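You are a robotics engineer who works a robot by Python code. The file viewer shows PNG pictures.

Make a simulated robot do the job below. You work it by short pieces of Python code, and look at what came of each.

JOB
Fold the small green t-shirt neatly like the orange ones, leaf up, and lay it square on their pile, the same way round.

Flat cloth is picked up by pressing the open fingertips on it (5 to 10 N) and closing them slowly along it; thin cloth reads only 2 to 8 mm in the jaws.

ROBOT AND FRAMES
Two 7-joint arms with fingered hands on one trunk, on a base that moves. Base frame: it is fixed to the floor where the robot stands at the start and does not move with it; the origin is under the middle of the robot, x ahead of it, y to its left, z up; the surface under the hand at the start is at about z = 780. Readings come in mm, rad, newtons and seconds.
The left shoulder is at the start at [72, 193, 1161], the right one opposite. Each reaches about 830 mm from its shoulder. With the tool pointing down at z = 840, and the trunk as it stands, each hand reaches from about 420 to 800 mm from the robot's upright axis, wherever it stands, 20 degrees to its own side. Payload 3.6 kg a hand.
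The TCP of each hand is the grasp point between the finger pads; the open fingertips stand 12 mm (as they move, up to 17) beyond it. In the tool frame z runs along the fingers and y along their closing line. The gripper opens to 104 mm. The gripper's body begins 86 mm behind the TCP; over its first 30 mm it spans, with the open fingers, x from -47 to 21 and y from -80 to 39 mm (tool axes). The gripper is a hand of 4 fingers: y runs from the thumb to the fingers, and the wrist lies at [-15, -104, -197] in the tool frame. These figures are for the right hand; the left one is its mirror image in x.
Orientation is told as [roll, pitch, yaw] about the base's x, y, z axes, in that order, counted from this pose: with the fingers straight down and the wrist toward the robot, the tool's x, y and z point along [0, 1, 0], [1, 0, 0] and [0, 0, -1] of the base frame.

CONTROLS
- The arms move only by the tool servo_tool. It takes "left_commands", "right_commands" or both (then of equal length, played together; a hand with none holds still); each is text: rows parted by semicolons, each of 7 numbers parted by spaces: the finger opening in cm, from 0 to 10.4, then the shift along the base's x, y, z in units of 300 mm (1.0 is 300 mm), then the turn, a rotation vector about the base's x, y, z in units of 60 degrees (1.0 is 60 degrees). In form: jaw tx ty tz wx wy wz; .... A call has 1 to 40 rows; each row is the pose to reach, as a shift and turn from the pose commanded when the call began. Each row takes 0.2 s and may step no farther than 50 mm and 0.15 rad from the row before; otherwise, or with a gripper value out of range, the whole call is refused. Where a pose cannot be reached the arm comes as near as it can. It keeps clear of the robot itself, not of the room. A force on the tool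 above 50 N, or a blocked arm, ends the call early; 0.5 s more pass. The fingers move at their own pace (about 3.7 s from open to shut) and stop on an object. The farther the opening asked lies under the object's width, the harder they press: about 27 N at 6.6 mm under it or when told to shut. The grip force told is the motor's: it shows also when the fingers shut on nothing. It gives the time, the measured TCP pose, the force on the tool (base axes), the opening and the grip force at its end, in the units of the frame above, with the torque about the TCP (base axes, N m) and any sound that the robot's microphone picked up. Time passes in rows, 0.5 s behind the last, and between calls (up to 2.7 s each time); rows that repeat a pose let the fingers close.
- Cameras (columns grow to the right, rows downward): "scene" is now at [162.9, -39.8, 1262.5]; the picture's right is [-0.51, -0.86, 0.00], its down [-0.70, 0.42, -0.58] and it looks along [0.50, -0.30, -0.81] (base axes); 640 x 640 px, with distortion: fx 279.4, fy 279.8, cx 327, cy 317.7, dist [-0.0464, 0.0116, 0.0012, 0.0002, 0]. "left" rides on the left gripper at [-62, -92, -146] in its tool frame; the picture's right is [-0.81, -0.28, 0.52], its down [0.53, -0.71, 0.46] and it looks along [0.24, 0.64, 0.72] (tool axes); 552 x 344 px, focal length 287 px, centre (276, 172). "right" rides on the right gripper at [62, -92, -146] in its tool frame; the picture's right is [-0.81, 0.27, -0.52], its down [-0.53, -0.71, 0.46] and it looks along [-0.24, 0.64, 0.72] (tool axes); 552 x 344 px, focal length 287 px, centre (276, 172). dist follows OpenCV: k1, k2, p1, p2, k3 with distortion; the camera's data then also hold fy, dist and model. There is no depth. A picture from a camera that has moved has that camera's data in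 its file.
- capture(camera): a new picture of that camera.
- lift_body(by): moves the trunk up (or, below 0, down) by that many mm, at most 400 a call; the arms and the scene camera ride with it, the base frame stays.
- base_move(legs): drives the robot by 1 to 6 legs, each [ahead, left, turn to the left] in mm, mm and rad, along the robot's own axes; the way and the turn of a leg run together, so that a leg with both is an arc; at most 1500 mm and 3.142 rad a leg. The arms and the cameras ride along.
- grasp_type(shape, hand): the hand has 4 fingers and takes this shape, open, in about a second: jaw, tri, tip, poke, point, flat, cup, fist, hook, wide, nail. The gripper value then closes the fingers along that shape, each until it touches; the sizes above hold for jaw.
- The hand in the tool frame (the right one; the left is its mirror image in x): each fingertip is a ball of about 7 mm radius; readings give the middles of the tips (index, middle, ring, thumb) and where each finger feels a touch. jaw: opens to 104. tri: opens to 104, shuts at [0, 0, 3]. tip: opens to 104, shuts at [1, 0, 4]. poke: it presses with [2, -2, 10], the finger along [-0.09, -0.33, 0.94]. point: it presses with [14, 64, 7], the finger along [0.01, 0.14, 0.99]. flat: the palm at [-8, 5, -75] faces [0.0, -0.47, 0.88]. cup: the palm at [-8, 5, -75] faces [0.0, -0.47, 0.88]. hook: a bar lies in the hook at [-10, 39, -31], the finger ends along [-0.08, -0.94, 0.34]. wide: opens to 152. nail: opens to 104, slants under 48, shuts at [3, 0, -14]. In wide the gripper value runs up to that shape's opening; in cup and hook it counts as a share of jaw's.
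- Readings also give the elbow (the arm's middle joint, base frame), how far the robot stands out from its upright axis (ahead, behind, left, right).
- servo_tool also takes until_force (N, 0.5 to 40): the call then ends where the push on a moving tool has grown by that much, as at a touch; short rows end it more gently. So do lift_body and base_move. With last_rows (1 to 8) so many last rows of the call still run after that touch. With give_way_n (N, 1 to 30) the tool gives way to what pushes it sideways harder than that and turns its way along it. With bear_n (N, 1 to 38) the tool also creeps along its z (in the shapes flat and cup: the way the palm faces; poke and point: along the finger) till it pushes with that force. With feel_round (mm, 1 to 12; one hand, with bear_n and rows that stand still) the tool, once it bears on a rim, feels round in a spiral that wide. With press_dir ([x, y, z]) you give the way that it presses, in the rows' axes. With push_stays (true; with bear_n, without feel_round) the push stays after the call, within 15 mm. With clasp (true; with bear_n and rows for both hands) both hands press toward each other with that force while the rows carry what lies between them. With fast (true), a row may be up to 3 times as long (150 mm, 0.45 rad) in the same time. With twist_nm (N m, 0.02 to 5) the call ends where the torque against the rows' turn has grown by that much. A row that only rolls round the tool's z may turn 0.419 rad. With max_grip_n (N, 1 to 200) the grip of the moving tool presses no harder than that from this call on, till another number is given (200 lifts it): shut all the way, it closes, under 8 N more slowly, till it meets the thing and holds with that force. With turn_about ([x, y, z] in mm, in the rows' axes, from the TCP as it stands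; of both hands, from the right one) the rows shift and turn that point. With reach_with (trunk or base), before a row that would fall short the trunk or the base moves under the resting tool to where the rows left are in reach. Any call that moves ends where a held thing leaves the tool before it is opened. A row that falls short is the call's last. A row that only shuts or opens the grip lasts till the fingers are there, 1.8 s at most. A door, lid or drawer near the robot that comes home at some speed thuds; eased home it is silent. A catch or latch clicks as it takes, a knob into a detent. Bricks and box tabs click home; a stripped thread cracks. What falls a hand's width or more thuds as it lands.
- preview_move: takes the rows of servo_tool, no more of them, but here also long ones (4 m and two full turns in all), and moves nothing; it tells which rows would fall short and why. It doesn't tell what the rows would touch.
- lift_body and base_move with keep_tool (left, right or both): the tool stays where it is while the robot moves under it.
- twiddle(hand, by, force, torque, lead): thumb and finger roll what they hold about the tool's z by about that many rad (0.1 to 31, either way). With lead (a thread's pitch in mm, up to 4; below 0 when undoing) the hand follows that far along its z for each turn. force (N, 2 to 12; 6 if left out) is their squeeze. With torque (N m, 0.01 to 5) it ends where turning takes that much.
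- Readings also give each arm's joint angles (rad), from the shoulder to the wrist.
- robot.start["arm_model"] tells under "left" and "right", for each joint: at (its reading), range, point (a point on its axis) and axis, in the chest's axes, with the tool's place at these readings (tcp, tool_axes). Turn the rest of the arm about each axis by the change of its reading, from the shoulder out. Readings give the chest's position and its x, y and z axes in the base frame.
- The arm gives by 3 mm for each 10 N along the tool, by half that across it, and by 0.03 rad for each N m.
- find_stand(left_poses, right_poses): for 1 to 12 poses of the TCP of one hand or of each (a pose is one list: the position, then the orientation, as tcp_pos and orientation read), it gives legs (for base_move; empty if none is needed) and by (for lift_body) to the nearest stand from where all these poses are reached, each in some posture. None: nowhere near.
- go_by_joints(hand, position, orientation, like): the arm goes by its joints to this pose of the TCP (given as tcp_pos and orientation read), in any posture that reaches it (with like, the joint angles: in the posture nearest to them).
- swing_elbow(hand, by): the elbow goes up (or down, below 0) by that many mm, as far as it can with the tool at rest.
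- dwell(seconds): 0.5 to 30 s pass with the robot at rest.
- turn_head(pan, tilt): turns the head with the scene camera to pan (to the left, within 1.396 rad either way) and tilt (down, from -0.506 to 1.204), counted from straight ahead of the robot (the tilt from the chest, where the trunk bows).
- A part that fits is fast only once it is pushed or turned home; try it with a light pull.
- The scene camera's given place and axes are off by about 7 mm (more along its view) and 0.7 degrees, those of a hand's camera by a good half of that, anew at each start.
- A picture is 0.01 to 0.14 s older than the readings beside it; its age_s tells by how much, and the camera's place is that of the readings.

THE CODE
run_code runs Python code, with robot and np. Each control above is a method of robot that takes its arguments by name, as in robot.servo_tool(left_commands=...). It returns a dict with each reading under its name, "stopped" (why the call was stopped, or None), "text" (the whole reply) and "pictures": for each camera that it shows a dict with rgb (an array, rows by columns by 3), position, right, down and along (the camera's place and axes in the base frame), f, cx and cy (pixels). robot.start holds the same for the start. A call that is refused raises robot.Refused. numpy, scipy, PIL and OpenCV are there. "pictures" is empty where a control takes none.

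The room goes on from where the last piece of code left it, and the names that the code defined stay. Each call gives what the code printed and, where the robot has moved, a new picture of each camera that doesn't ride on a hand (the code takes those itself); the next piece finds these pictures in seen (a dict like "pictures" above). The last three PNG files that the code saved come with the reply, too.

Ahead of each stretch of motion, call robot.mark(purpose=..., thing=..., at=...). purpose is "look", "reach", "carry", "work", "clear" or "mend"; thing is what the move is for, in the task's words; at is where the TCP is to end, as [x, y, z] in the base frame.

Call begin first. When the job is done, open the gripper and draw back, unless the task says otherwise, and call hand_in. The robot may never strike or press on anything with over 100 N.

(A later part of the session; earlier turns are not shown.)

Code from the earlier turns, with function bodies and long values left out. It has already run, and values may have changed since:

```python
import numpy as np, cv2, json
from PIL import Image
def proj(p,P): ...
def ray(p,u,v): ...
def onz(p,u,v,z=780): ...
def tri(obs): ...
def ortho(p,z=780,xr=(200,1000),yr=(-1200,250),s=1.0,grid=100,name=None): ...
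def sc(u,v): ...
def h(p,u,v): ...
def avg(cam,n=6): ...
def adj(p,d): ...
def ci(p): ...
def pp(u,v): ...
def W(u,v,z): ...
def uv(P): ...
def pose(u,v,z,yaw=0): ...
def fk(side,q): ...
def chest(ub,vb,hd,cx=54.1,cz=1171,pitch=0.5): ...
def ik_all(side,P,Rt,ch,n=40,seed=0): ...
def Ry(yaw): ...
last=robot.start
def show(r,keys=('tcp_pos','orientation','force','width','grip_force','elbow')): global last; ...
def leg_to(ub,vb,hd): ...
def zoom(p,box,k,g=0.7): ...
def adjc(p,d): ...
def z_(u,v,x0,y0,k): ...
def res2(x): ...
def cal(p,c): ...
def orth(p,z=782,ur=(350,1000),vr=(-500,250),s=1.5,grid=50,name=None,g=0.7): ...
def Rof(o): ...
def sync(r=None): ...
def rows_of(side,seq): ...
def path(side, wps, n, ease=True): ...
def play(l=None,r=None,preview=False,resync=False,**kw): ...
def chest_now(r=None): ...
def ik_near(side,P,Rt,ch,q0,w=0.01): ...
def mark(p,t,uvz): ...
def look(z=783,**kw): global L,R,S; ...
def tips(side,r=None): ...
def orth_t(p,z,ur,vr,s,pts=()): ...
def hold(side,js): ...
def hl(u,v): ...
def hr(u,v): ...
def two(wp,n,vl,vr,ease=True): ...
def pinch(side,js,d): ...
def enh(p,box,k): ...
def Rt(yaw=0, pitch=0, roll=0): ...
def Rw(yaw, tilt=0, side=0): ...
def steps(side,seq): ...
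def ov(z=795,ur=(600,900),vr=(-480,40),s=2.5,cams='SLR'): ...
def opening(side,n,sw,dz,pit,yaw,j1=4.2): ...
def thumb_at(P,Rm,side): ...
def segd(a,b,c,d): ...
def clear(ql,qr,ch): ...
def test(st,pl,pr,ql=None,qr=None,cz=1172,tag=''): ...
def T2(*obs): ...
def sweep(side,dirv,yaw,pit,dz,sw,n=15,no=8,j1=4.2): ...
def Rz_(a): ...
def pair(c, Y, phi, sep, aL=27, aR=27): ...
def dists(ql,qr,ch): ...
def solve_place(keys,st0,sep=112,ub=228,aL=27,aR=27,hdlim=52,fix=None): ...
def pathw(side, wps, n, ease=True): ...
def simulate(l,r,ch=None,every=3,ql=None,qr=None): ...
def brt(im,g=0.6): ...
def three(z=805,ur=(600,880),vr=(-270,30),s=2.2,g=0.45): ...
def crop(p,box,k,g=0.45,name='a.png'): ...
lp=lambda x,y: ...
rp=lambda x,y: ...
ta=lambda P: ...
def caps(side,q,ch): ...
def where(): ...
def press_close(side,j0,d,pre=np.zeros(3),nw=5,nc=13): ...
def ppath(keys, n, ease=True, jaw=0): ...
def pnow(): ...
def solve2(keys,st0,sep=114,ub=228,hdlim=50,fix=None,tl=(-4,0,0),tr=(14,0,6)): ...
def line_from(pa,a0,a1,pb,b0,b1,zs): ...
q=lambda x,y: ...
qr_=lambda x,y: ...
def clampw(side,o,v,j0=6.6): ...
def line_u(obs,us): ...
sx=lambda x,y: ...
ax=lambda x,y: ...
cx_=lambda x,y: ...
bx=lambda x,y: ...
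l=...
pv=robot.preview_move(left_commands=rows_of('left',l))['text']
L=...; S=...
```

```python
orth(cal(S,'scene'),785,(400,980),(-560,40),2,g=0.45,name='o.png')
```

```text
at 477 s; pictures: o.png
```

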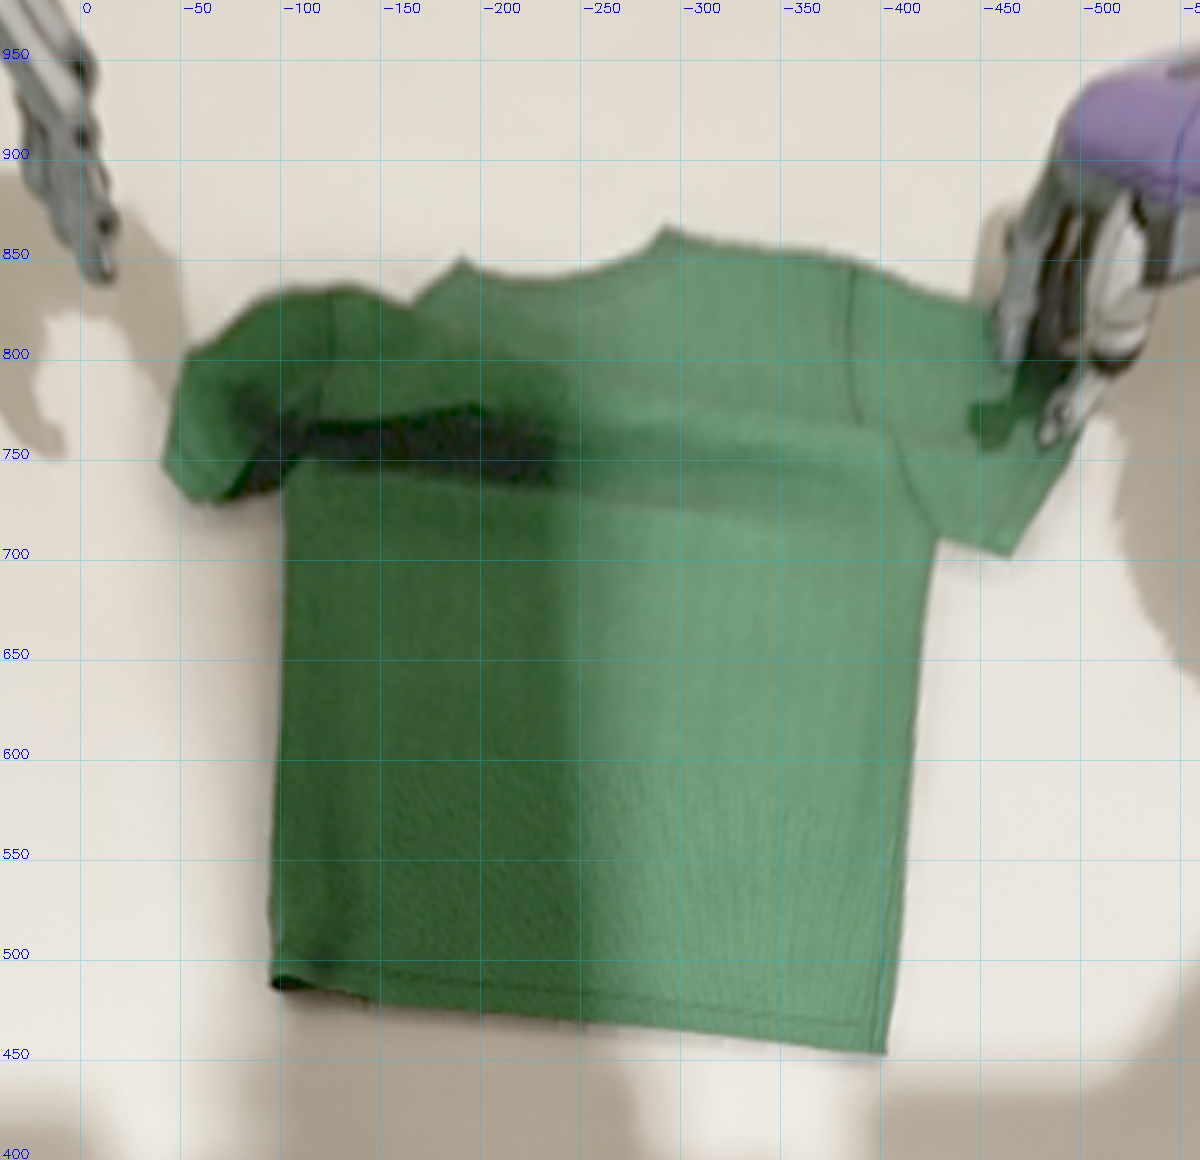

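```python
ql=np.array(last['left_joint angles']); qr=np.array(last['right_joint angles'])
for st in [(104,-256,0),(130,-256,0),(160,-256,0)]:
  for pl in [((826,-200,793),Rt(-30,0,0)),((885,-225,793),Rt(-30,0,0)),((885,-225,793),Rt(-30,15,0)),((885,-225,793),Rt(-10,20,0))]:
    test(st,pl,((500,-133,793),Rt(88,0,0)),ql,qr)
print(uv(S['position']),uv(L['position']))
```

```text
(104, -256, 0) L 0.0 [ 1.8  0.1 -1.6  0.5  1.7 -0.6 -0.2] [ 476.  -60. 1074.] R 0.0 [ 1.5  0.3 -1.5  1.7  1.1 -0.9 -0.2] [ 437. -517. 1003.] arm-arm 61 fore/wrist vl -5 vr -572 umax 884 zmin 898
 (104, -256, 0) L 0.419 [ 1.8 -0.1 -1.6  0.2  1.7 -0.5 -0.4] [ 472. -112. 1072.] R 0.0 [ 1.5  0.3 -1.5  1.7  1.1 -0.9 -0.2] [ 437. -517. 1003.] arm-arm 23 fore/fore vl -15 vr -572 umax 911 zmin 898
 (104, -256, 0) L 0.185 [ 1.7 -0.  -1.4  0.2  1.9 -0.4 -0.7] [ 468. -102. 1056.] R 0.0 [ 1.5  0.3 -1.5  1.7  1.1 -0.9 -0.2] [ 437. -517. 1003.] arm-arm 24 fore/wrist vl -15 vr -572 umax 927 zmin 877
 (104, -256, 0) L 0.003 [ 1.7 -0.1 -1.9  0.1  1.3 -0.2  0.5] [ 459. -132. 1047.] R 0.0 [ 1.5  0.3 -1.5  1.7  1.1 -0.9 -0.2] [ 437. -517. 1003.] arm-arm -11 fore/fore vl -15 vr -572 umax 940 zmin 865
 (130, -256, 0) L 0.0 [ 1.8  0.3 -1.7  0.8  1.4 -0.6  0.1] [ 499.   -8. 1079.] R 0.0 [ 1.5  0.3 -1.5  1.8  1.1 -1.  -0.1] [ 458. -522.  998.] arm-arm 90 fore/palm vl 47 vr -577 umax 884 zmin 898
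 (130, -256, 0) L 0.224 [ 1.8 -0.1 -1.6  0.2  1.8 -0.6 -0.4] [ 498. -112. 1072.] R 0.0 [ 1.5  0.3 -1.5  1.8  1.1 -1.  -0.1] [ 458. -522.  998.] arm-arm 30 fore/fore vl -15 vr -577 umax 926 zmin 898
 (130, -256, 0) L 0.001 [ 1.7  0.1 -1.5  0.4  1.8 -0.4 -0.5] [ 495.  -74. 1053.] R 0.0 [ 1.5  0.3 -1.5  1.8  1.1 -1.  -0.1] [ 458. -522.  998.] arm-arm 46 fore/palm vl -15 vr -577 umax 942 zmin 875
 (130, -256, 0) L 0.0 [ 1.5  0.1 -1.2  0.8  0.3 -0.5  0.8] [ 476.  -50. 1012.] R 0.0 [ 1.5  0.3 -1.5  1.8  1.1 -1.  -0.1] [ 458. -522.  998.] arm-arm 17 fore/palm vl 5 vr -577 umax 940 zmin 865
 (160, -256, 0) L 0.0 [ 1.8  0.4 -1.6  1.1  1.2 -0.7  0.3] [ 517.   27. 1070.] R 0.0 [ 1.5  0.3 -1.5  1.9  1.  -1.   0. ] [ 482. -526.  990.] arm-arm 103 fore/palm vl 82 vr -581 umax 884 zmin 898
 (160, -256, 0) L 0.006 [ 1.8 -0.1 -1.6  0.2  1.8 -0.7 -0.4] [ 528. -110. 1073.] R 0.0 [ 1.5  0.3 -1.5  1.9  1.  -1.   0. ] [ 482. -526.  990.] arm-arm 40 fore/fore vl -15 vr -581 umax 942 zmin 898
 (160, -256, 0) L 0.0 [ 1.7  0.3 -1.5  0.8  1.2 -0.4  0.2] [ 516.   -8. 1043.] R 0.0 [ 1.5  0.3 -1.5  1.9  1.  -1.   0. ] [ 482. -526.  990.] arm-arm 78 fore/palm vl 47 vr -581 umax 942 zmin 875
 (160, -256, 0) L 0.0 [ 1.4  0.2 -1.1  1.   0.2 -0.7  0.9] [488. -21. 987.] R 0.0 [ 1.5  0.3 -1.5  1.9  1.  -1.   0. ] [ 482. -526.  990.] arm-arm 23 fore/palm vl 34 vr -581 umax 940 zmin 865
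[ 284.13  -255.754 1272.9  ] [ 596.613   -1.063 1051.2  ]
at 477 s; pictures: none, as the robot has not moved
```

```python
for st in [(104,-256,0),(135,-256,0),(135,-220,0)]:
  for pl,pr in [(((826,-200,793),Rt(-45,10,0)),(505,-133,793)),(((856,-222,793),Rt(-45,10,0)),(470,-160,793)),(((856,-222,793),Rt(-30,15,0)),(470,-160,793)),(((856,-222,793),Rt(-50,10,-15)),(470,-160,793)),(((856,-222,793),Rt(-50,10,15)),(470,-160,793))]:
    test(st,pl,(pr,Rt(88,0,0)),ql,qr)
```

```text
(104, -256, 0) L 0.0 [ 1.7  0.2 -1.4  0.5  1.9 -0.6 -0.9] [ 469.  -37. 1055.] R 0.0 [ 1.5  0.3 -1.5  1.7  1.2 -0.9 -0.2] [ 438. -516. 1004.] arm-arm 66 fore/palm vl 18 vr -571 umax 882 zmin 884
 (104, -256, 0) L 0.184 [ 1.7  0.  -1.4  0.2  2.  -0.6 -1. ] [ 471.  -91. 1062.] R 0.0 [ 1.5  0.4 -1.5  1.9  1.1 -0.9 -0.1] [ 424. -549. 1000.] arm-arm 69 fore/palm vl -15 vr -604 umax 898 zmin 886
 (104, -256, 0) L 0.0 [ 1.7  0.1 -1.6  0.5  1.8 -0.4 -0.4] [ 469.  -59. 1053.] R 0.0 [ 1.5  0.4 -1.5  1.9  1.1 -0.9 -0.1] [ 424. -549. 1000.] arm-arm 74 fore/palm vl -4 vr -604 umax 913 zmin 875
 (104, -256, 0) L 0.518 [ 1.7  0.  -1.2  0.2  2.1 -0.8 -1.1] [ 472.  -76. 1062.] R 0.0 [ 1.5  0.4 -1.5  1.9  1.1 -0.9 -0.1] [ 424. -549. 1000.] arm-arm 82 fore/palm vl -15 vr -604 umax 876 zmin 886
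 (104, -256, 0) L 0.002 [ 1.7  0.  -1.4  0.3  1.9 -0.5 -1. ] [ 470.  -92. 1058.] R 0.0 [ 1.5  0.4 -1.5  1.9  1.1 -0.9 -0.1] [ 424. -549. 1000.] arm-arm 62 fore/palm vl -15 vr -604 umax 910 zmin 882
 (135, -256, 0) L 0.0 [ 1.7  0.4 -1.5  0.9  1.8 -0.5 -0.5] [ 489.   23. 1057.] R 0.0 [ 1.5  0.3 -1.5  1.8  1.1 -1.  -0.1] [ 463. -522.  998.] arm-arm 94 fore/palm vl 78 vr -577 umax 882 zmin 884
 (135, -256, 0) L 0.0 [ 1.7  0.1 -1.4  0.5  1.9 -0.6 -0.8] [ 501.  -50. 1055.] R 0.0 [ 1.4  0.4 -1.5  2.   1.  -1.   0. ] [ 448. -552.  992.] arm-arm 97 fore/palm vl 5 vr -607 umax 912 zmin 884
 (135, -256, 0) L 0.0 [ 1.6  0.3 -1.4  0.9  1.1 -0.4  0.2] [ 488.   -1. 1039.] R 0.0 [ 1.4  0.4 -1.5  2.   1.  -1.   0. ] [ 448. -552.  992.] arm-arm 98 fore/palm vl 54 vr -607 umax 913 zmin 875
 (135, -256, 0) L 0.304 [ 1.7  0.1 -1.3  0.2  2.1 -0.9 -1.1] [ 503.  -73. 1060.] R 0.0 [ 1.4  0.4 -1.5  2.   1.  -1.   0. ] [ 448. -552.  992.] arm-arm 90 fore/palm vl -15 vr -607 umax 891 zmin 882
 (135, -256, 0) L 0.0 [ 1.7  0.3 -1.6  0.8  1.4 -0.4 -0.3] [ 499.  -12. 1062.] R 0.0 [ 1.4  0.4 -1.5  2.   1.  -1.   0. ] [ 448. -552.  992.] arm-arm 107 fore/palm vl 43 vr -607 umax 910 zmin 882
 (135, -220, 0) L 0.0 [ 1.7  0.3 -1.6  0.9  1.7 -0.5 -0.4] [ 496.   35. 1058.] R 0.0 [ 1.5  0.4 -1.5  1.9  1.1 -0.9 -0.1] [ 453. -520. 1002.] arm-arm 100 fore/palm vl 90 vr -575 umax 882 zmin 884
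 (135, -220, 0) L 0.001 [ 1.7  0.  -1.4  0.3  1.9 -0.6 -0.8] [ 501.  -53. 1058.] R 0.0 [ 1.4  0.5 -1.5  2.1  1.  -1.  -0. ] [ 435. -551.  998.] arm-arm 97 fore/palm vl 21 vr -606 umax 912 zmin 884
 (135, -220, 0) L 0.0 [ 1.6  0.2 -1.4  0.8  1.  -0.4  0.2] [ 492.    7. 1037.] R 0.0 [ 1.4  0.5 -1.5  2.1  1.  -1.  -0. ] [ 435. -551.  998.] arm-arm 102 fore/palm vl 62 vr -606 umax 913 zmin 875
 (135, -220, 0) L 0.32 [ 1.7  0.  -1.3  0.2  2.1 -0.8 -1.1] [ 501.  -55. 1060.] R 0.0 [ 1.4  0.5 -1.5  2.1  1.  -1.  -0. ] [ 435. -551.  998.] arm-arm 101 fore/palm vl 21 vr -606 umax 890 zmin 882
 (135, -220, 0) L 0.0 [ 1.7  0.2 -1.7  0.8  1.4 -0.4 -0.3] [ 502.   -6. 1061.] R 0.0 [ 1.4  0.5 -1.5  2.1  1.  -1.  -0. ] [ 435. -551.  998.] arm-arm 111 fore/palm vl 49 vr -606 umax 910 zmin 882
at 477 s; pictures: none, as the robot has not moved
```

```python
r=pathw('right',[(0,(0,0,0),(20,0,0),2.6),(0.15,(768,-470,830),(24,0,0),2.8),(0.55,(600,-290,850),(62,0,0),4.0),(0.85,(506,-140,825),(87,0,0),4.2),(1,(503,-133,803),(88,0,0),4.2)],18)
l=pathw('left',[(0,(0,0,0),(-55,0,0),4.4),(0.5,(800,-160,875),(-37,9,0),1.8),(0.8,(826,-198,835),(-30,12,0),0.8),(1,(826,-200,806),(-30,12,0),0.6)],18)
print(steps('left',l),steps('right',r)); simulate(l,r); play(l,r,preview=True)
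```

```text
(np.float64(20.060645989559937), 0.04382299147908981) (np.float64(53.31438756217276), 0.13529485183023288)
0 0.0 [ 1.9  0.9 -1.5  1.4  1.8 -0.9 -0.6] 0.0 [ 1.6  0.6 -1.2  1.1  1.1 -0.8  0.1] arm-arm 289 upper/upper vl 216 vr -671 umax 833 zmin 908
3 0.0 [ 1.9  0.8 -1.6  1.3  1.7 -0.8 -0.4] 0.0 [ 1.6  0.7 -1.2  1.2  1.2 -0.9  0. ] arm-arm 289 upper/upper vl 188 vr -683 umax 823 zmin 938
6 0.0 [ 1.9  0.6 -1.6  1.2  1.6 -0.6 -0.2] 0.0 [ 1.6  0.8 -1.2  1.6  1.2 -0.9  0. ] arm-arm 202 fing/fing vl 151 vr -702 umax 837 zmin 951
9 0.0 [ 1.9  0.5 -1.6  1.1  1.5 -0.5  0. ] 0.0 [ 1.5  0.7 -1.3  1.9  1.2 -1.  -0. ] arm-arm 106 cam/palm vl 115 vr -679 umax 865 zmin 955
12 0.0 [ 1.8  0.4 -1.7  1.   1.3 -0.5  0.2] 0.0 [ 1.5  0.4 -1.4  1.8  1.2 -1.  -0.1] arm-arm 86 fore/palm vl 82 vr -600 umax 883 zmin 927
15 0.0 [ 1.8  0.4 -1.7  0.9  1.3 -0.4  0.2] 0.0 [ 1.5  0.3 -1.4  1.8  1.2 -1.  -0.2] arm-arm 72 fore/palm vl 71 vr -574 umax 883 zmin 904
17 0.0 [ 1.8  0.3 -1.7  0.9  1.3 -0.4  0.2] 0.0 [ 1.5  0.3 -1.4  1.7  1.1 -1.  -0.2] arm-arm 71 fore/palm vl 66 vr -571 umax 883 zmin 893
every row is in reach
left fingertips at the last pose, as now bent (base frame): [[770.0, -417.0, 807.0], [782.0, -405.0, 807.0], [793.0, -392.0, 810.0], [733.0, -373.0, 796.0]]
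right fingertips at the last pose, as now bent (base frame): [[456.0, -228.0, 797.0], [472.0, -234.0, 796.0], [487.0, -237.0, 800.0], [450.0, -270.0, 798.0]]
at 477 s; pictures: scene
```

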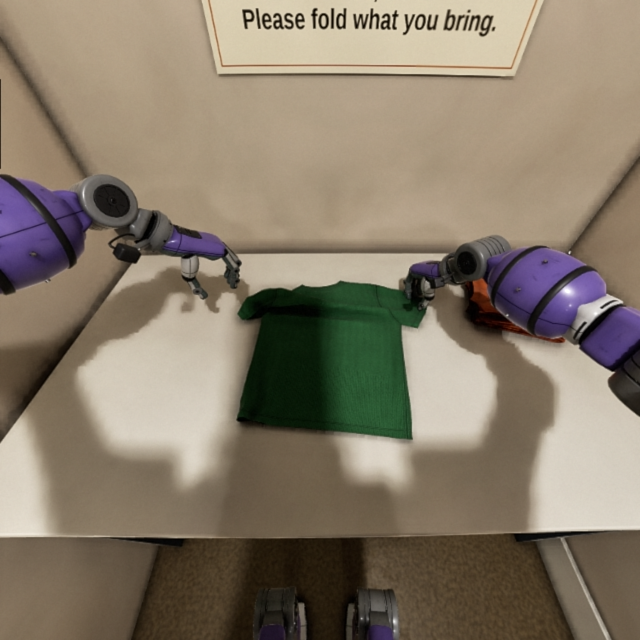

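```python
r=pathw('right',[(0,(0,0,0),(20,0,0),2.6),(0.13,(768,-470,830),(24,0,0),2.8),(0.55,(600,-290,850),(62,0,0),4.0),(0.87,(506,-140,825),(87,0,0),4.2),(1,(503,-133,803),(88,0,0),4.2)],20)
l=pathw('left',[(0,(0,0,0),(-55,0,0),4.4),(0.5,(800,-160,875),(-37,9,0),1.8),(0.8,(826,-198,835),(-30,12,0),0.8),(1,(826,-200,806),(-30,12,0),0.6)],20)
print(steps('left',l),steps('right',r))
mark('mend','pleat in the green t-shirt',(826,-200,806))
play(l,r); look(); print(tips('left').round(),tips('right').round())
```

```text
(np.float64(18.102438309522125), 0.0393590922596526) (np.float64(45.65208560922508), 0.11438110350883372)
t 481.2 stopped None
left uvz [ 825.3 -200.8  805.1] ori [-0.002, -0.206, -0.766] F [-0.7, -0.2, 0.2] w 6.4 g 0.0 elb [ 467.   11. 1070.] q [1.765, 0.337, -1.648, 0.892, 1.33, -0.405, 0.157]
right uvz [ 503.2 -133.4  800.3] ori [0.0, 0.005, 1.288] F [0.3, 0.0, -0.2] w 41.2 g 0.0 elb [ 437. -516. 1004.] q [1.511, 0.307, -1.45, 1.742, 1.143, -0.967, -0.175]
robot x, y, heading [39.8, -273.9, -0.247]; stands out [770.0, 260.0, 340.0, 320.0]; chest position [92.6, -285.9, 1172.7]; 
[[ 832. -212.  804.]
 [ 840. -196.  803.]
 [ 848. -181.  808.]
 [ 816. -196.  800.]] [[ 498. -107.  796.]
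 [ 516. -106.  796.]
 [ 531. -107.  800.]
 [ 502. -163.  796.]]
at 481 s; pictures: scene, h.png, s.png
```

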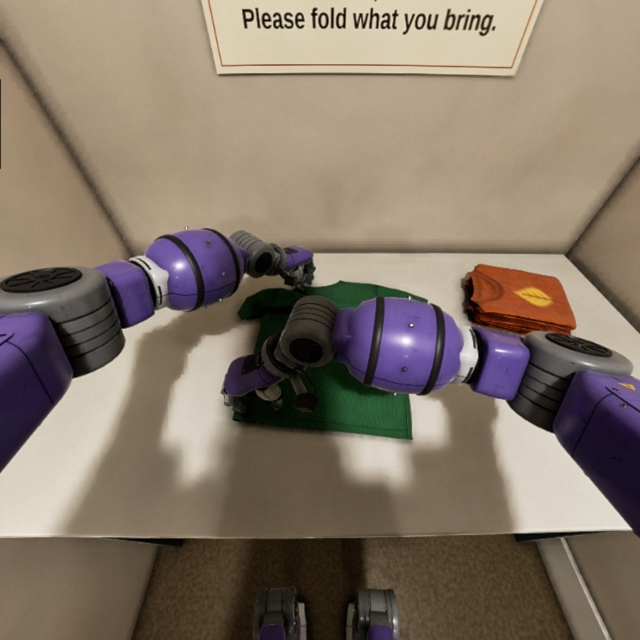

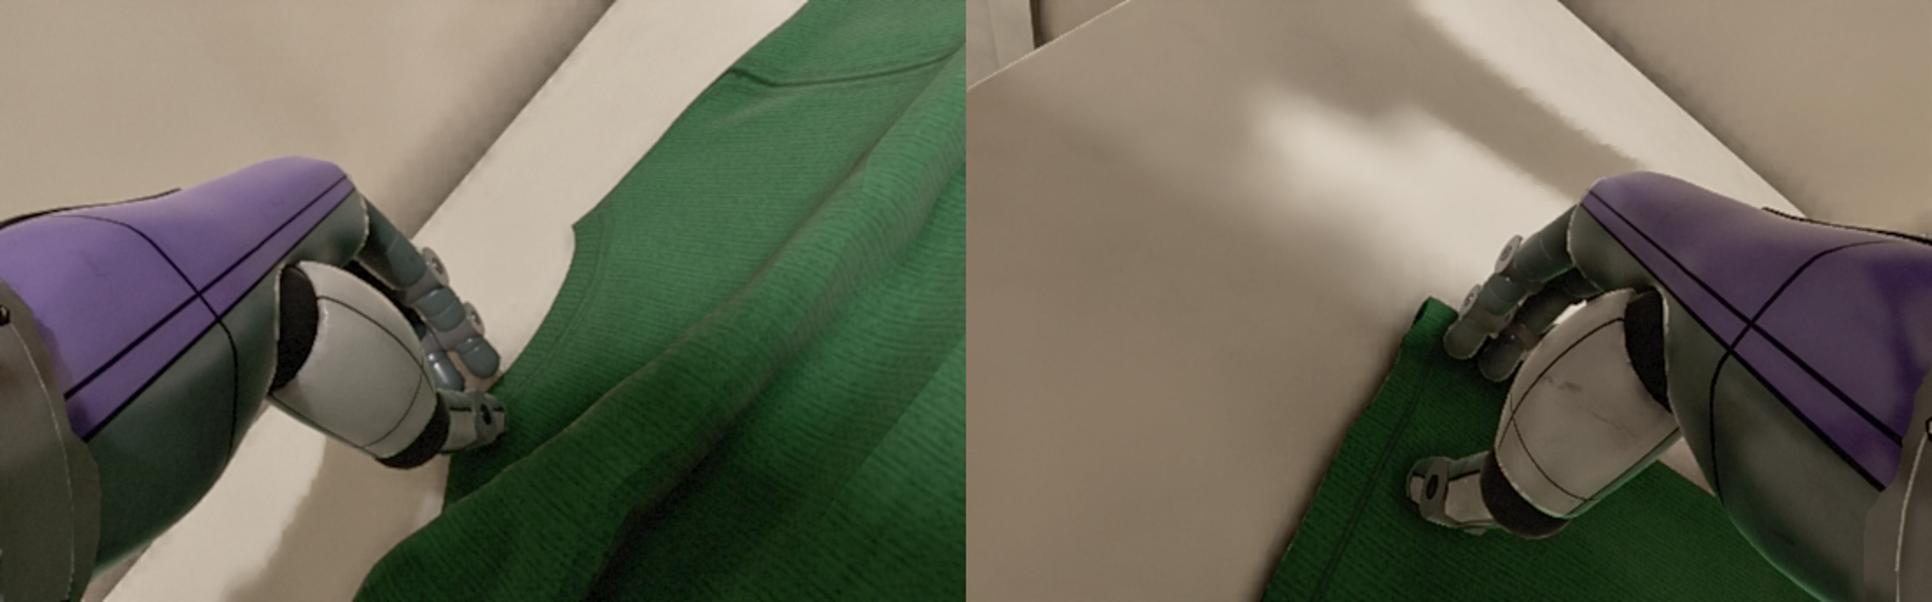

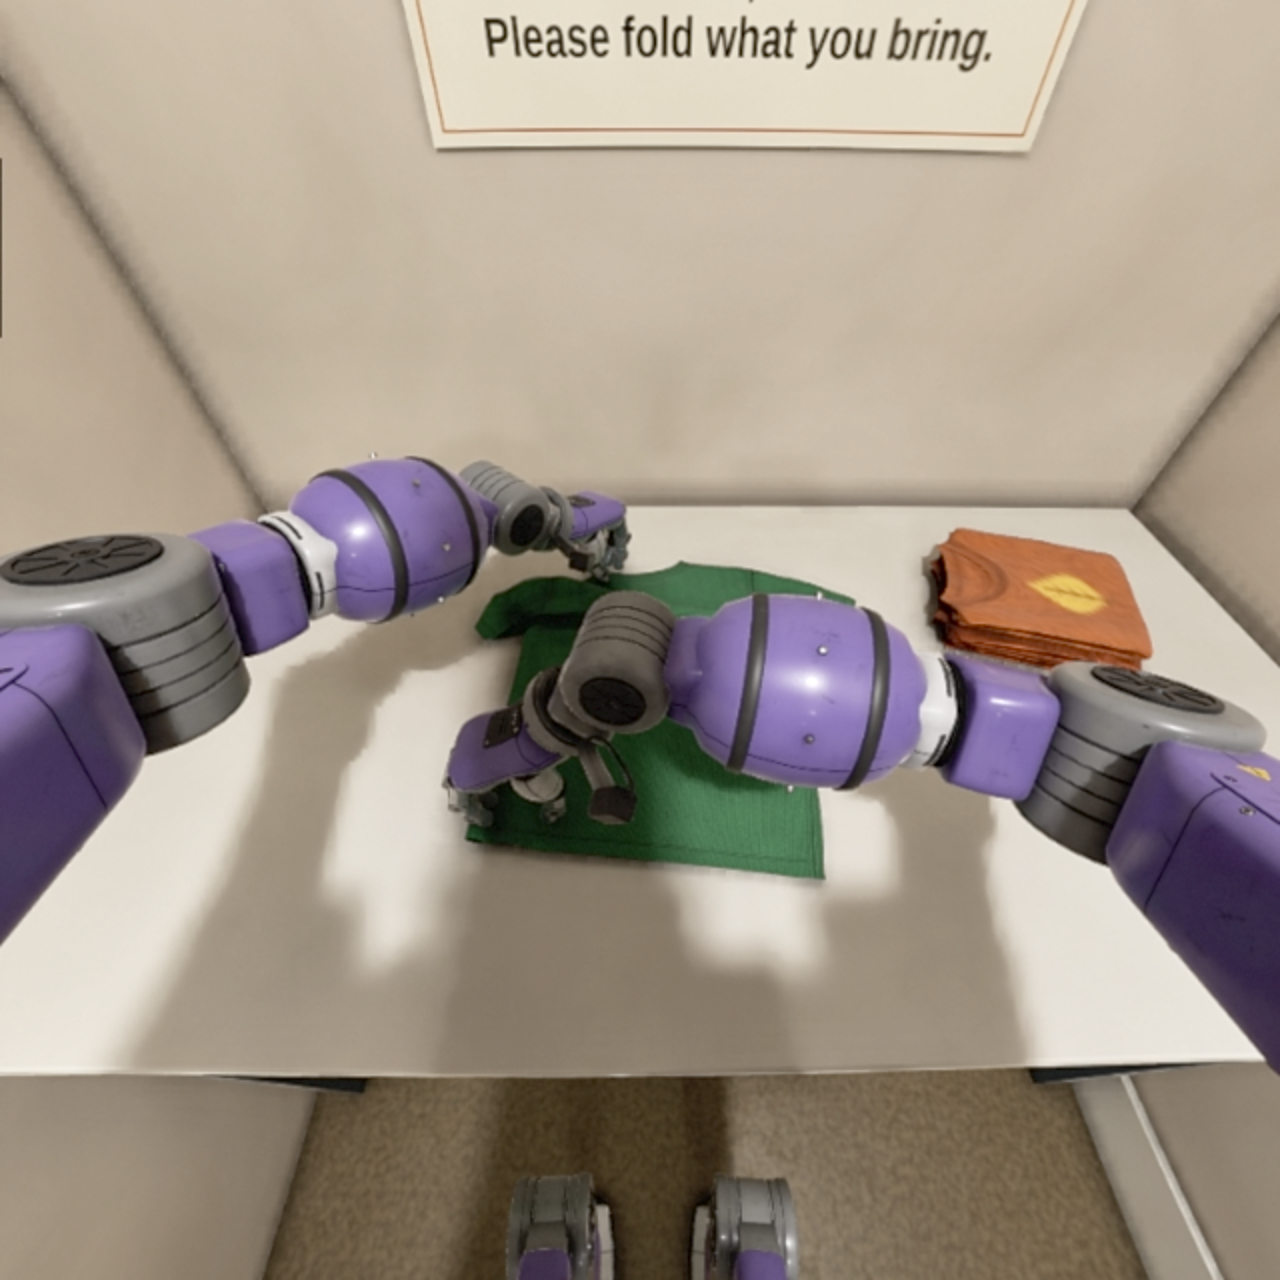

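```python
l=pathw('left',[(0,(0,0,0),(-30,12,0),0.6),(0.25,(826,-200,793.5),(-30,12,0),0.6),(0.35,(827,-200,793),(-30,12,0),0.6),(1,(857,-216,793),(-30,14,0),0.6)],14,ease=False)
r=pathw('right',[(0,(0,0,0),(88,0,0),4.2),(0.25,(503,-133,793.5),(88,0,0),4.2),(0.35,(502,-133,793),(88,0,0),4.2),(1,(467,-155,793),(92,0,0),4.2)],14,ease=False)
mark('mend','pleat in the green t-shirt',(857,-216,793))
play(l,r); look(); orth(cal(S,'scene'),785,(400,980),(-560,40),2,g=0.45,name='o.png')
```

```text
t 484.4 stopped None
left uvz [ 857.1 -216.   795.8] ori [0.0, -0.237, -0.763] F [-1.9, 0.8, 5.8] w 6.7 g 0.1 elb [ 470.  -64. 1054.] q [1.696, 0.091, -1.445, 0.415, 1.682, -0.419, -0.435]
right uvz [ 466.2 -154.4  792.7] ori [-0.002, -0.003, 1.365] F [0.3, 0.9, 3.3] w 36.2 g 4.5 elb [ 423. -541.  998.] q [1.47, 0.391, -1.475, 1.871, 1.126, -0.956, -0.204]
robot x, y, heading [39.8, -273.9, -0.247]; stands out [800.0, 260.0, 260.0, 340.0]; chest position [91.6, -285.6, 1173.8];
at 485 s; pictures: scene, h.png, s.png, o.png
```

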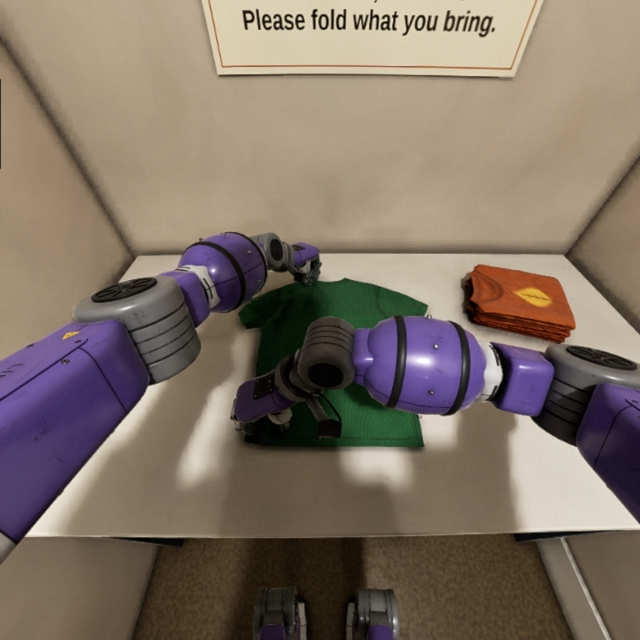

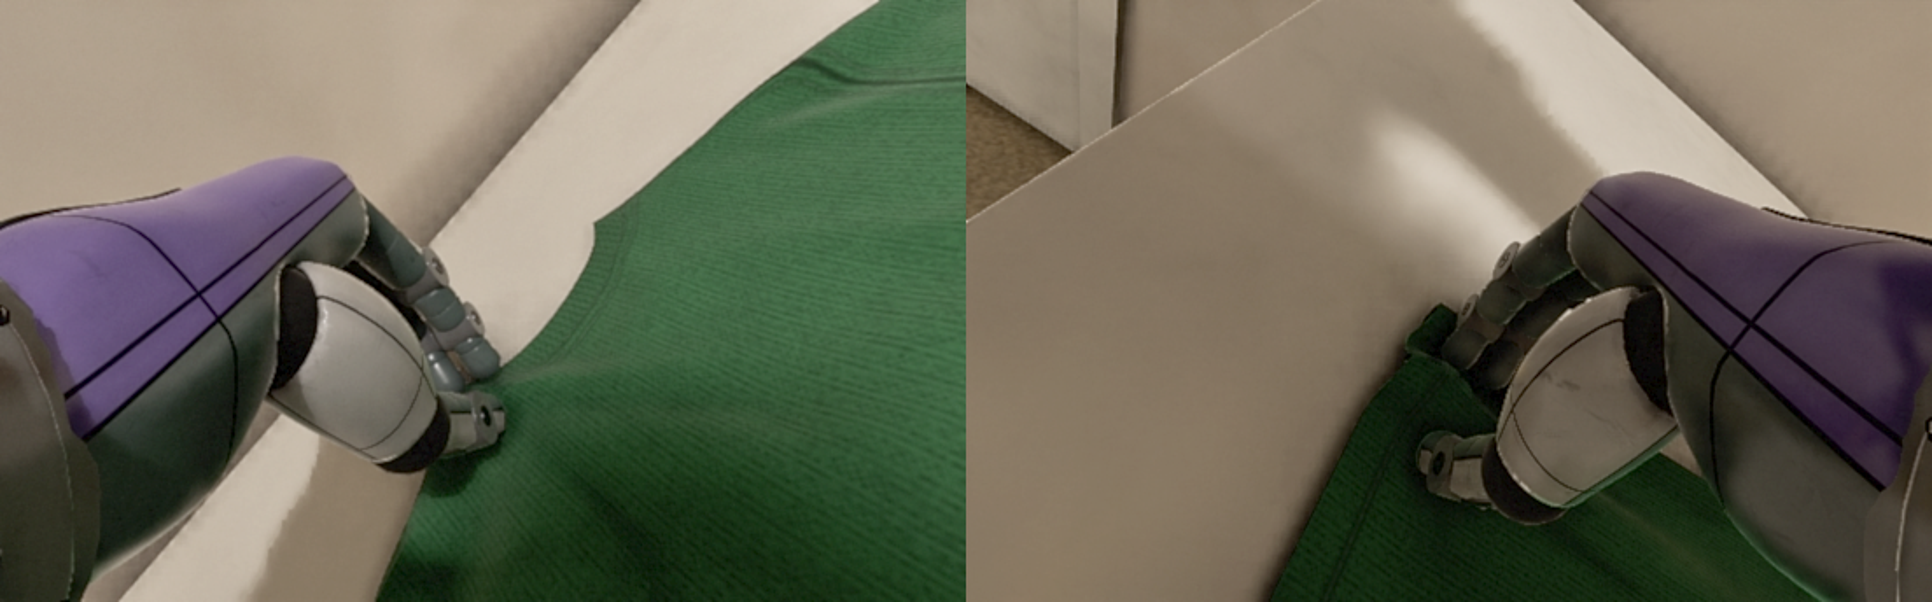

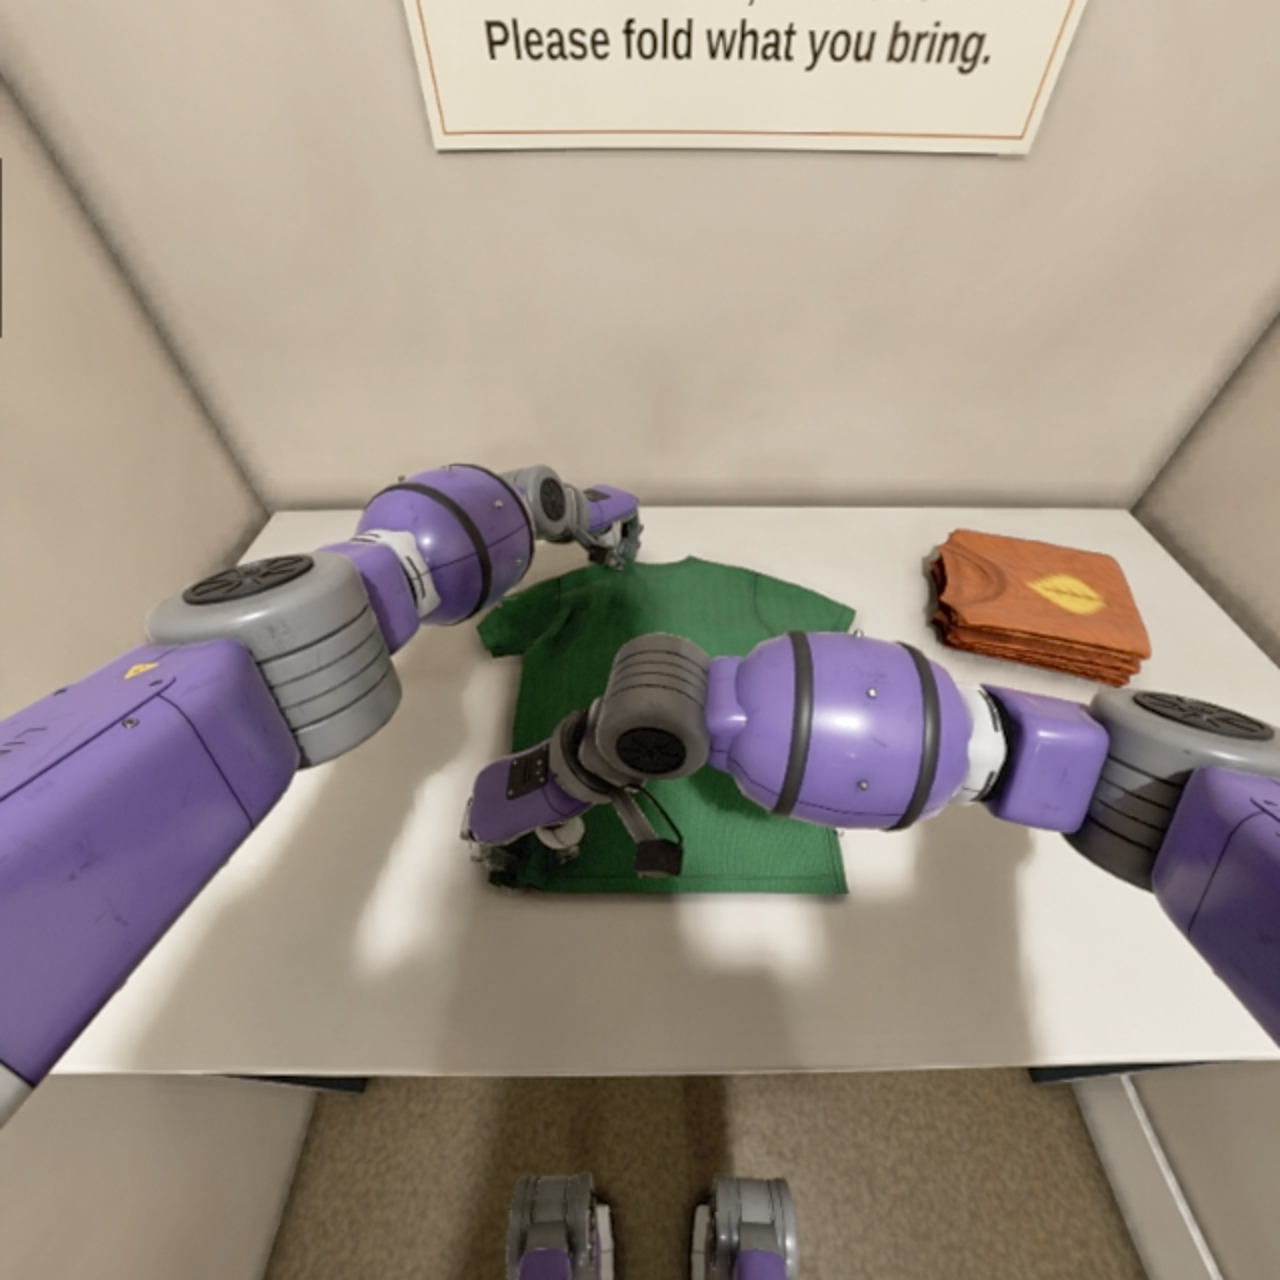

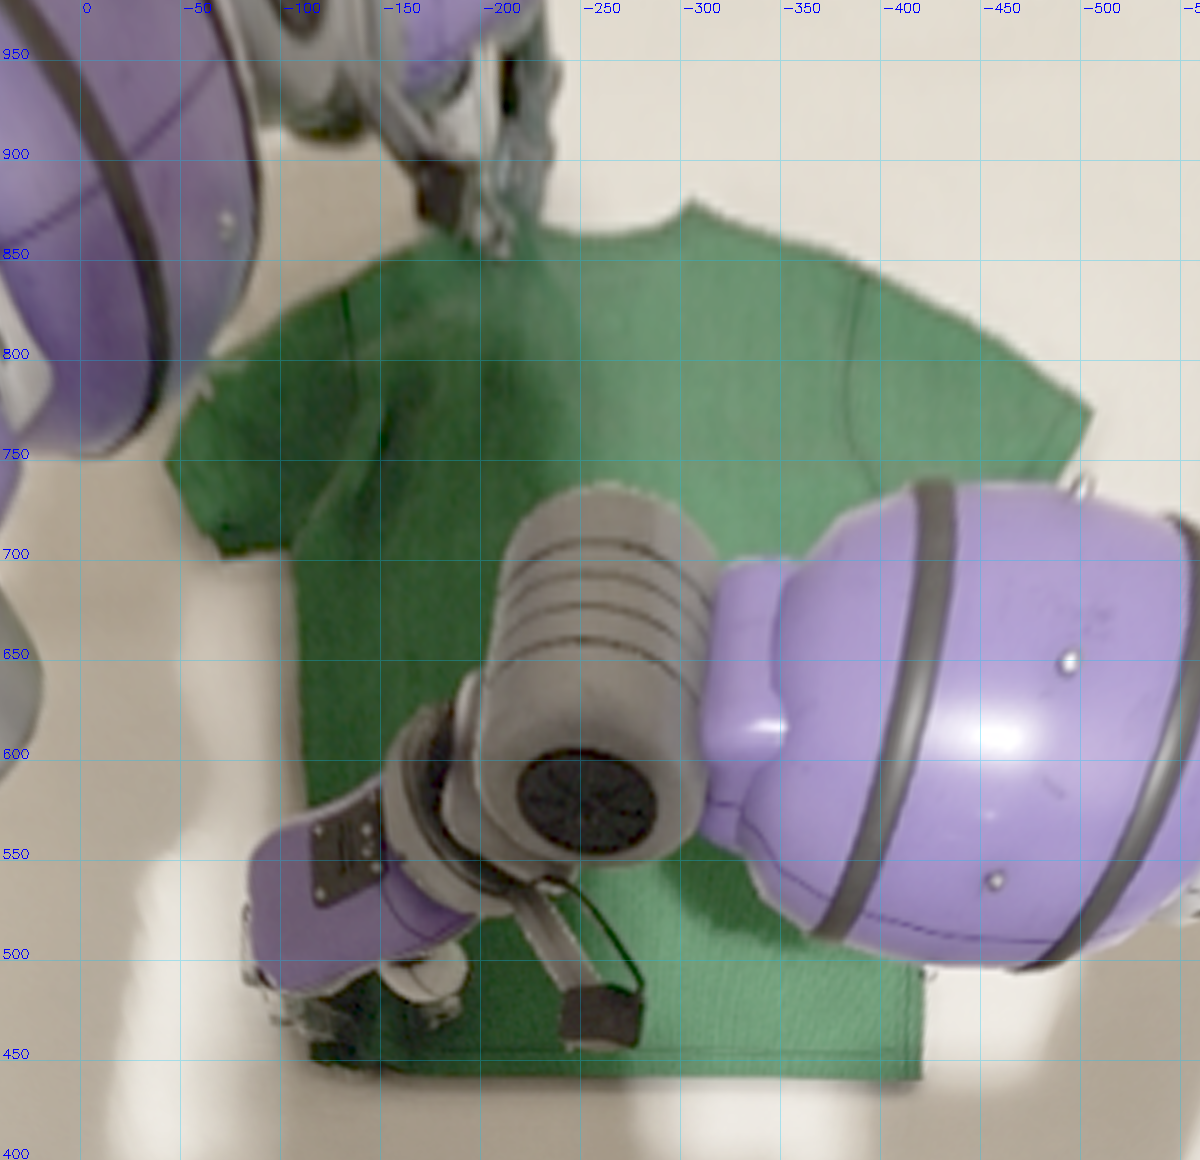

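```python
l=pathw('left',[(0,(0,0,0),(-30,14,0),0.6),(0.25,(850,-208,835),(-32,12,0),0.8),(0.7,(795,-85,865),(-50,3,0),3.2),(1,(775,-40,860),(-55,0,0),4.2)],12)
print(steps('left',l))
mark('reach','left sleeve of the green t-shirt',(775,-40,860))
play(l,None); look(); three(790,(660,900),(-220,40),2.4); crop(L,(220,120,420,330),5,name='c.png')
```

```text
(np.float64(38.96522379639041), 0.098985949739297)
t 487.7 stopped None
left uvz [774.5 -40.1 859.6] ori [0.0, 0.0, -1.199] F [-0.8, -0.3, 0.2] w 40.6 g 0.0 elb [ 442.   90. 1095.] q [1.792, 0.606, -1.361, 0.84, 1.864, -1.005, -0.902]
right uvz [ 466.4 -153.8  793.4] ori [-0.002, -0.005, 1.367] F [-0.1, 1.6, 4.6] w 28.4 g 0.2 elb [ 426. -542. 1000.] q [1.485, 0.393, -1.489, 1.874, 1.133, -0.948, -0.197]
robot x, y, heading [39.8, -273.9, -0.247]; stands out [730.0, 260.0, 430.0, 340.0]; chest position [92.4, -285.7, 1173.0];
at 488 s; pictures: scene, a.png, h.png, c.png
```

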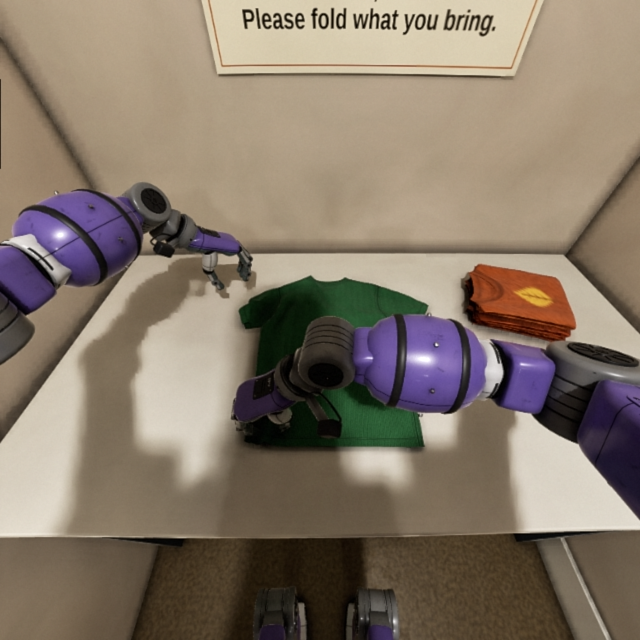

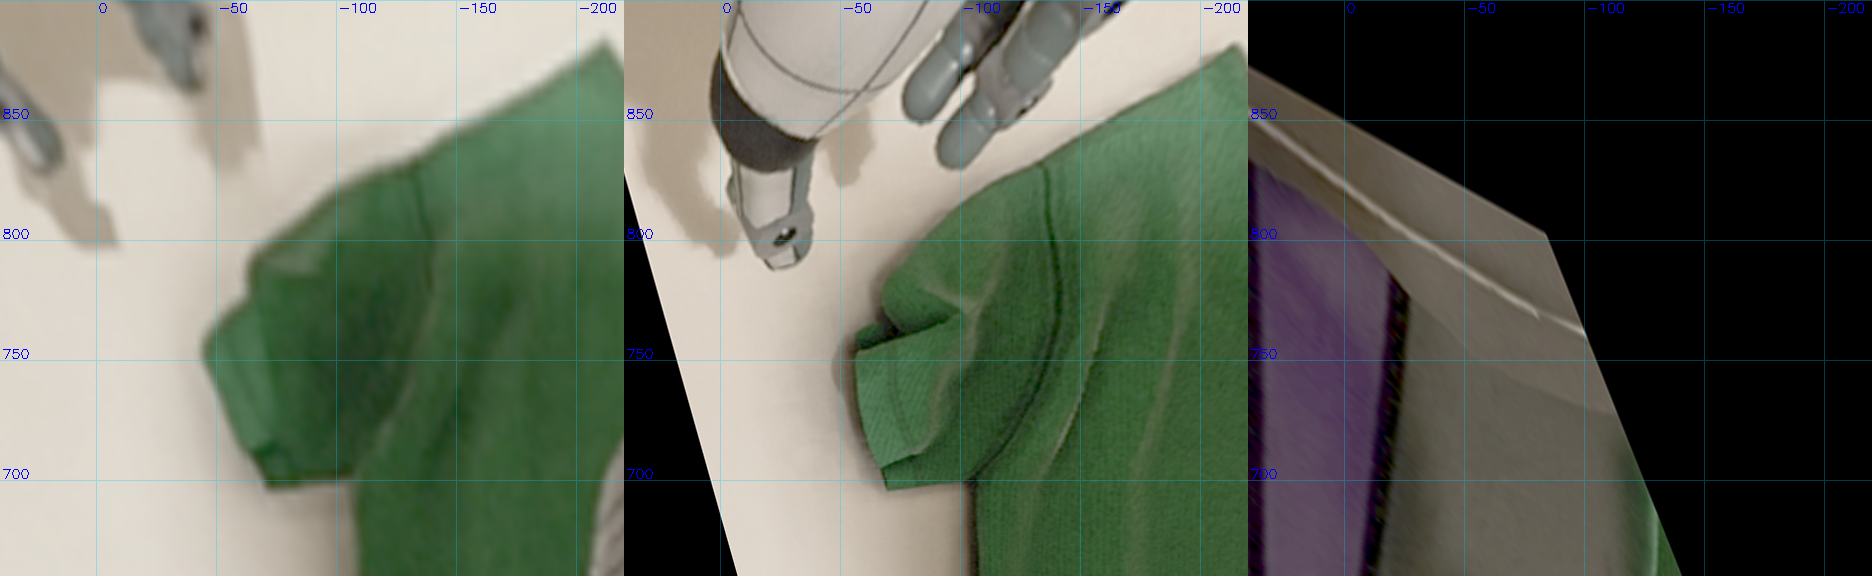

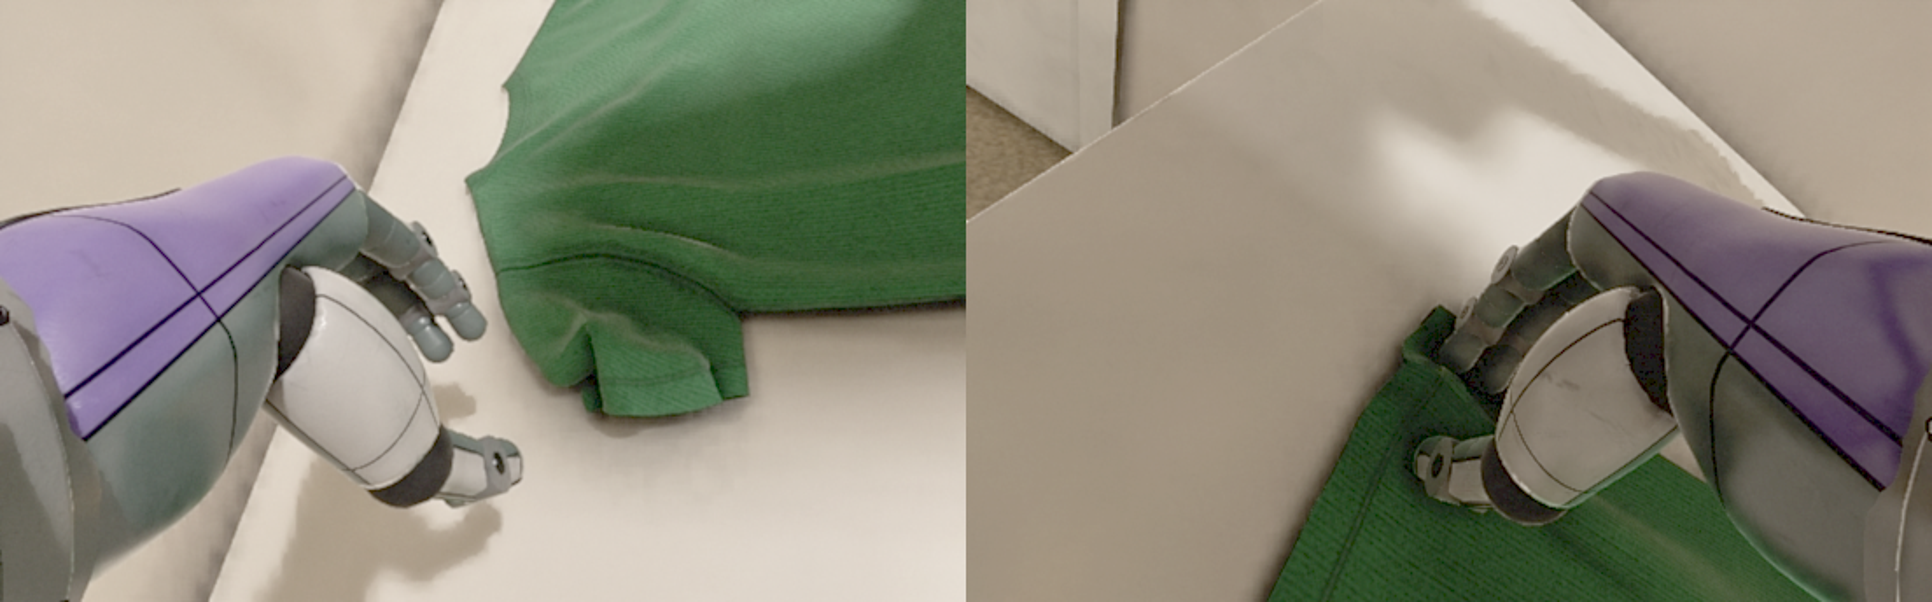

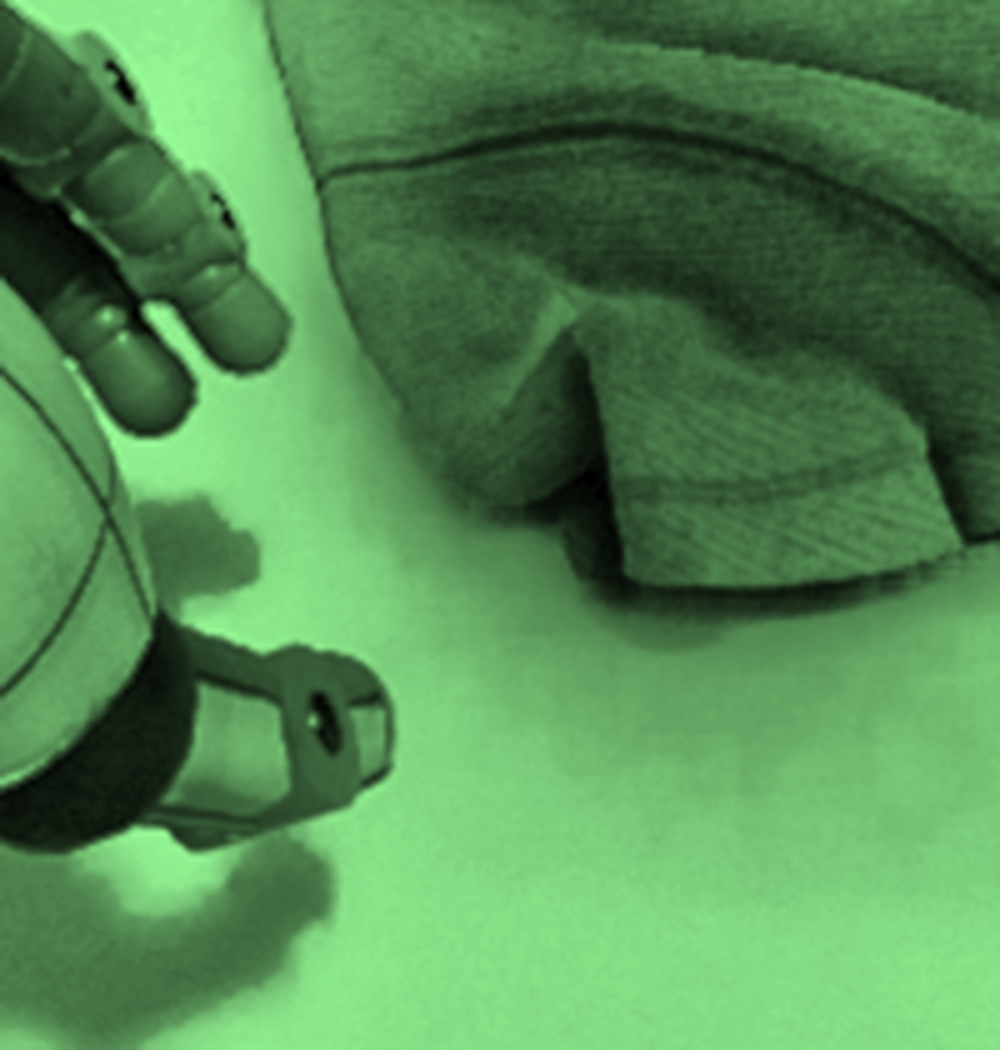

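```python
L=avg('left',8); S=avg('scene',8)
def zoom(p,box,k,g=0.5,lo=1,hi=99):
    x0,y0,x1,y1=box; im=p['rgb'][y0:y1,x0:x1].astype(float)[...,1]
    m=p['rgb'][y0:y1,x0:x1].astype(float); msk=m[...,1]>1.25*m[...,0]
    a,b=np.percentile(im[msk],[lo,hi]); im=np.clip((im-a*0.5)/(b*1.05-a*0.5),0,1)**0.8*255
    return np.array(Image.fromarray(im.astype(np.uint8)).resize(((x1-x0)*k,(y1-y0)*k),Image.BICUBIC))
A=zoom(L,(280,140,440,250),7); B=zoom(S,(230,280,285,335),14)
Image.fromarray(np.hstack([A,B])).save('c.png')
Lc=cal(L,'left'); Sc=cal(S,'scene')
```

```text
at 488 s; pictures: c.png
```

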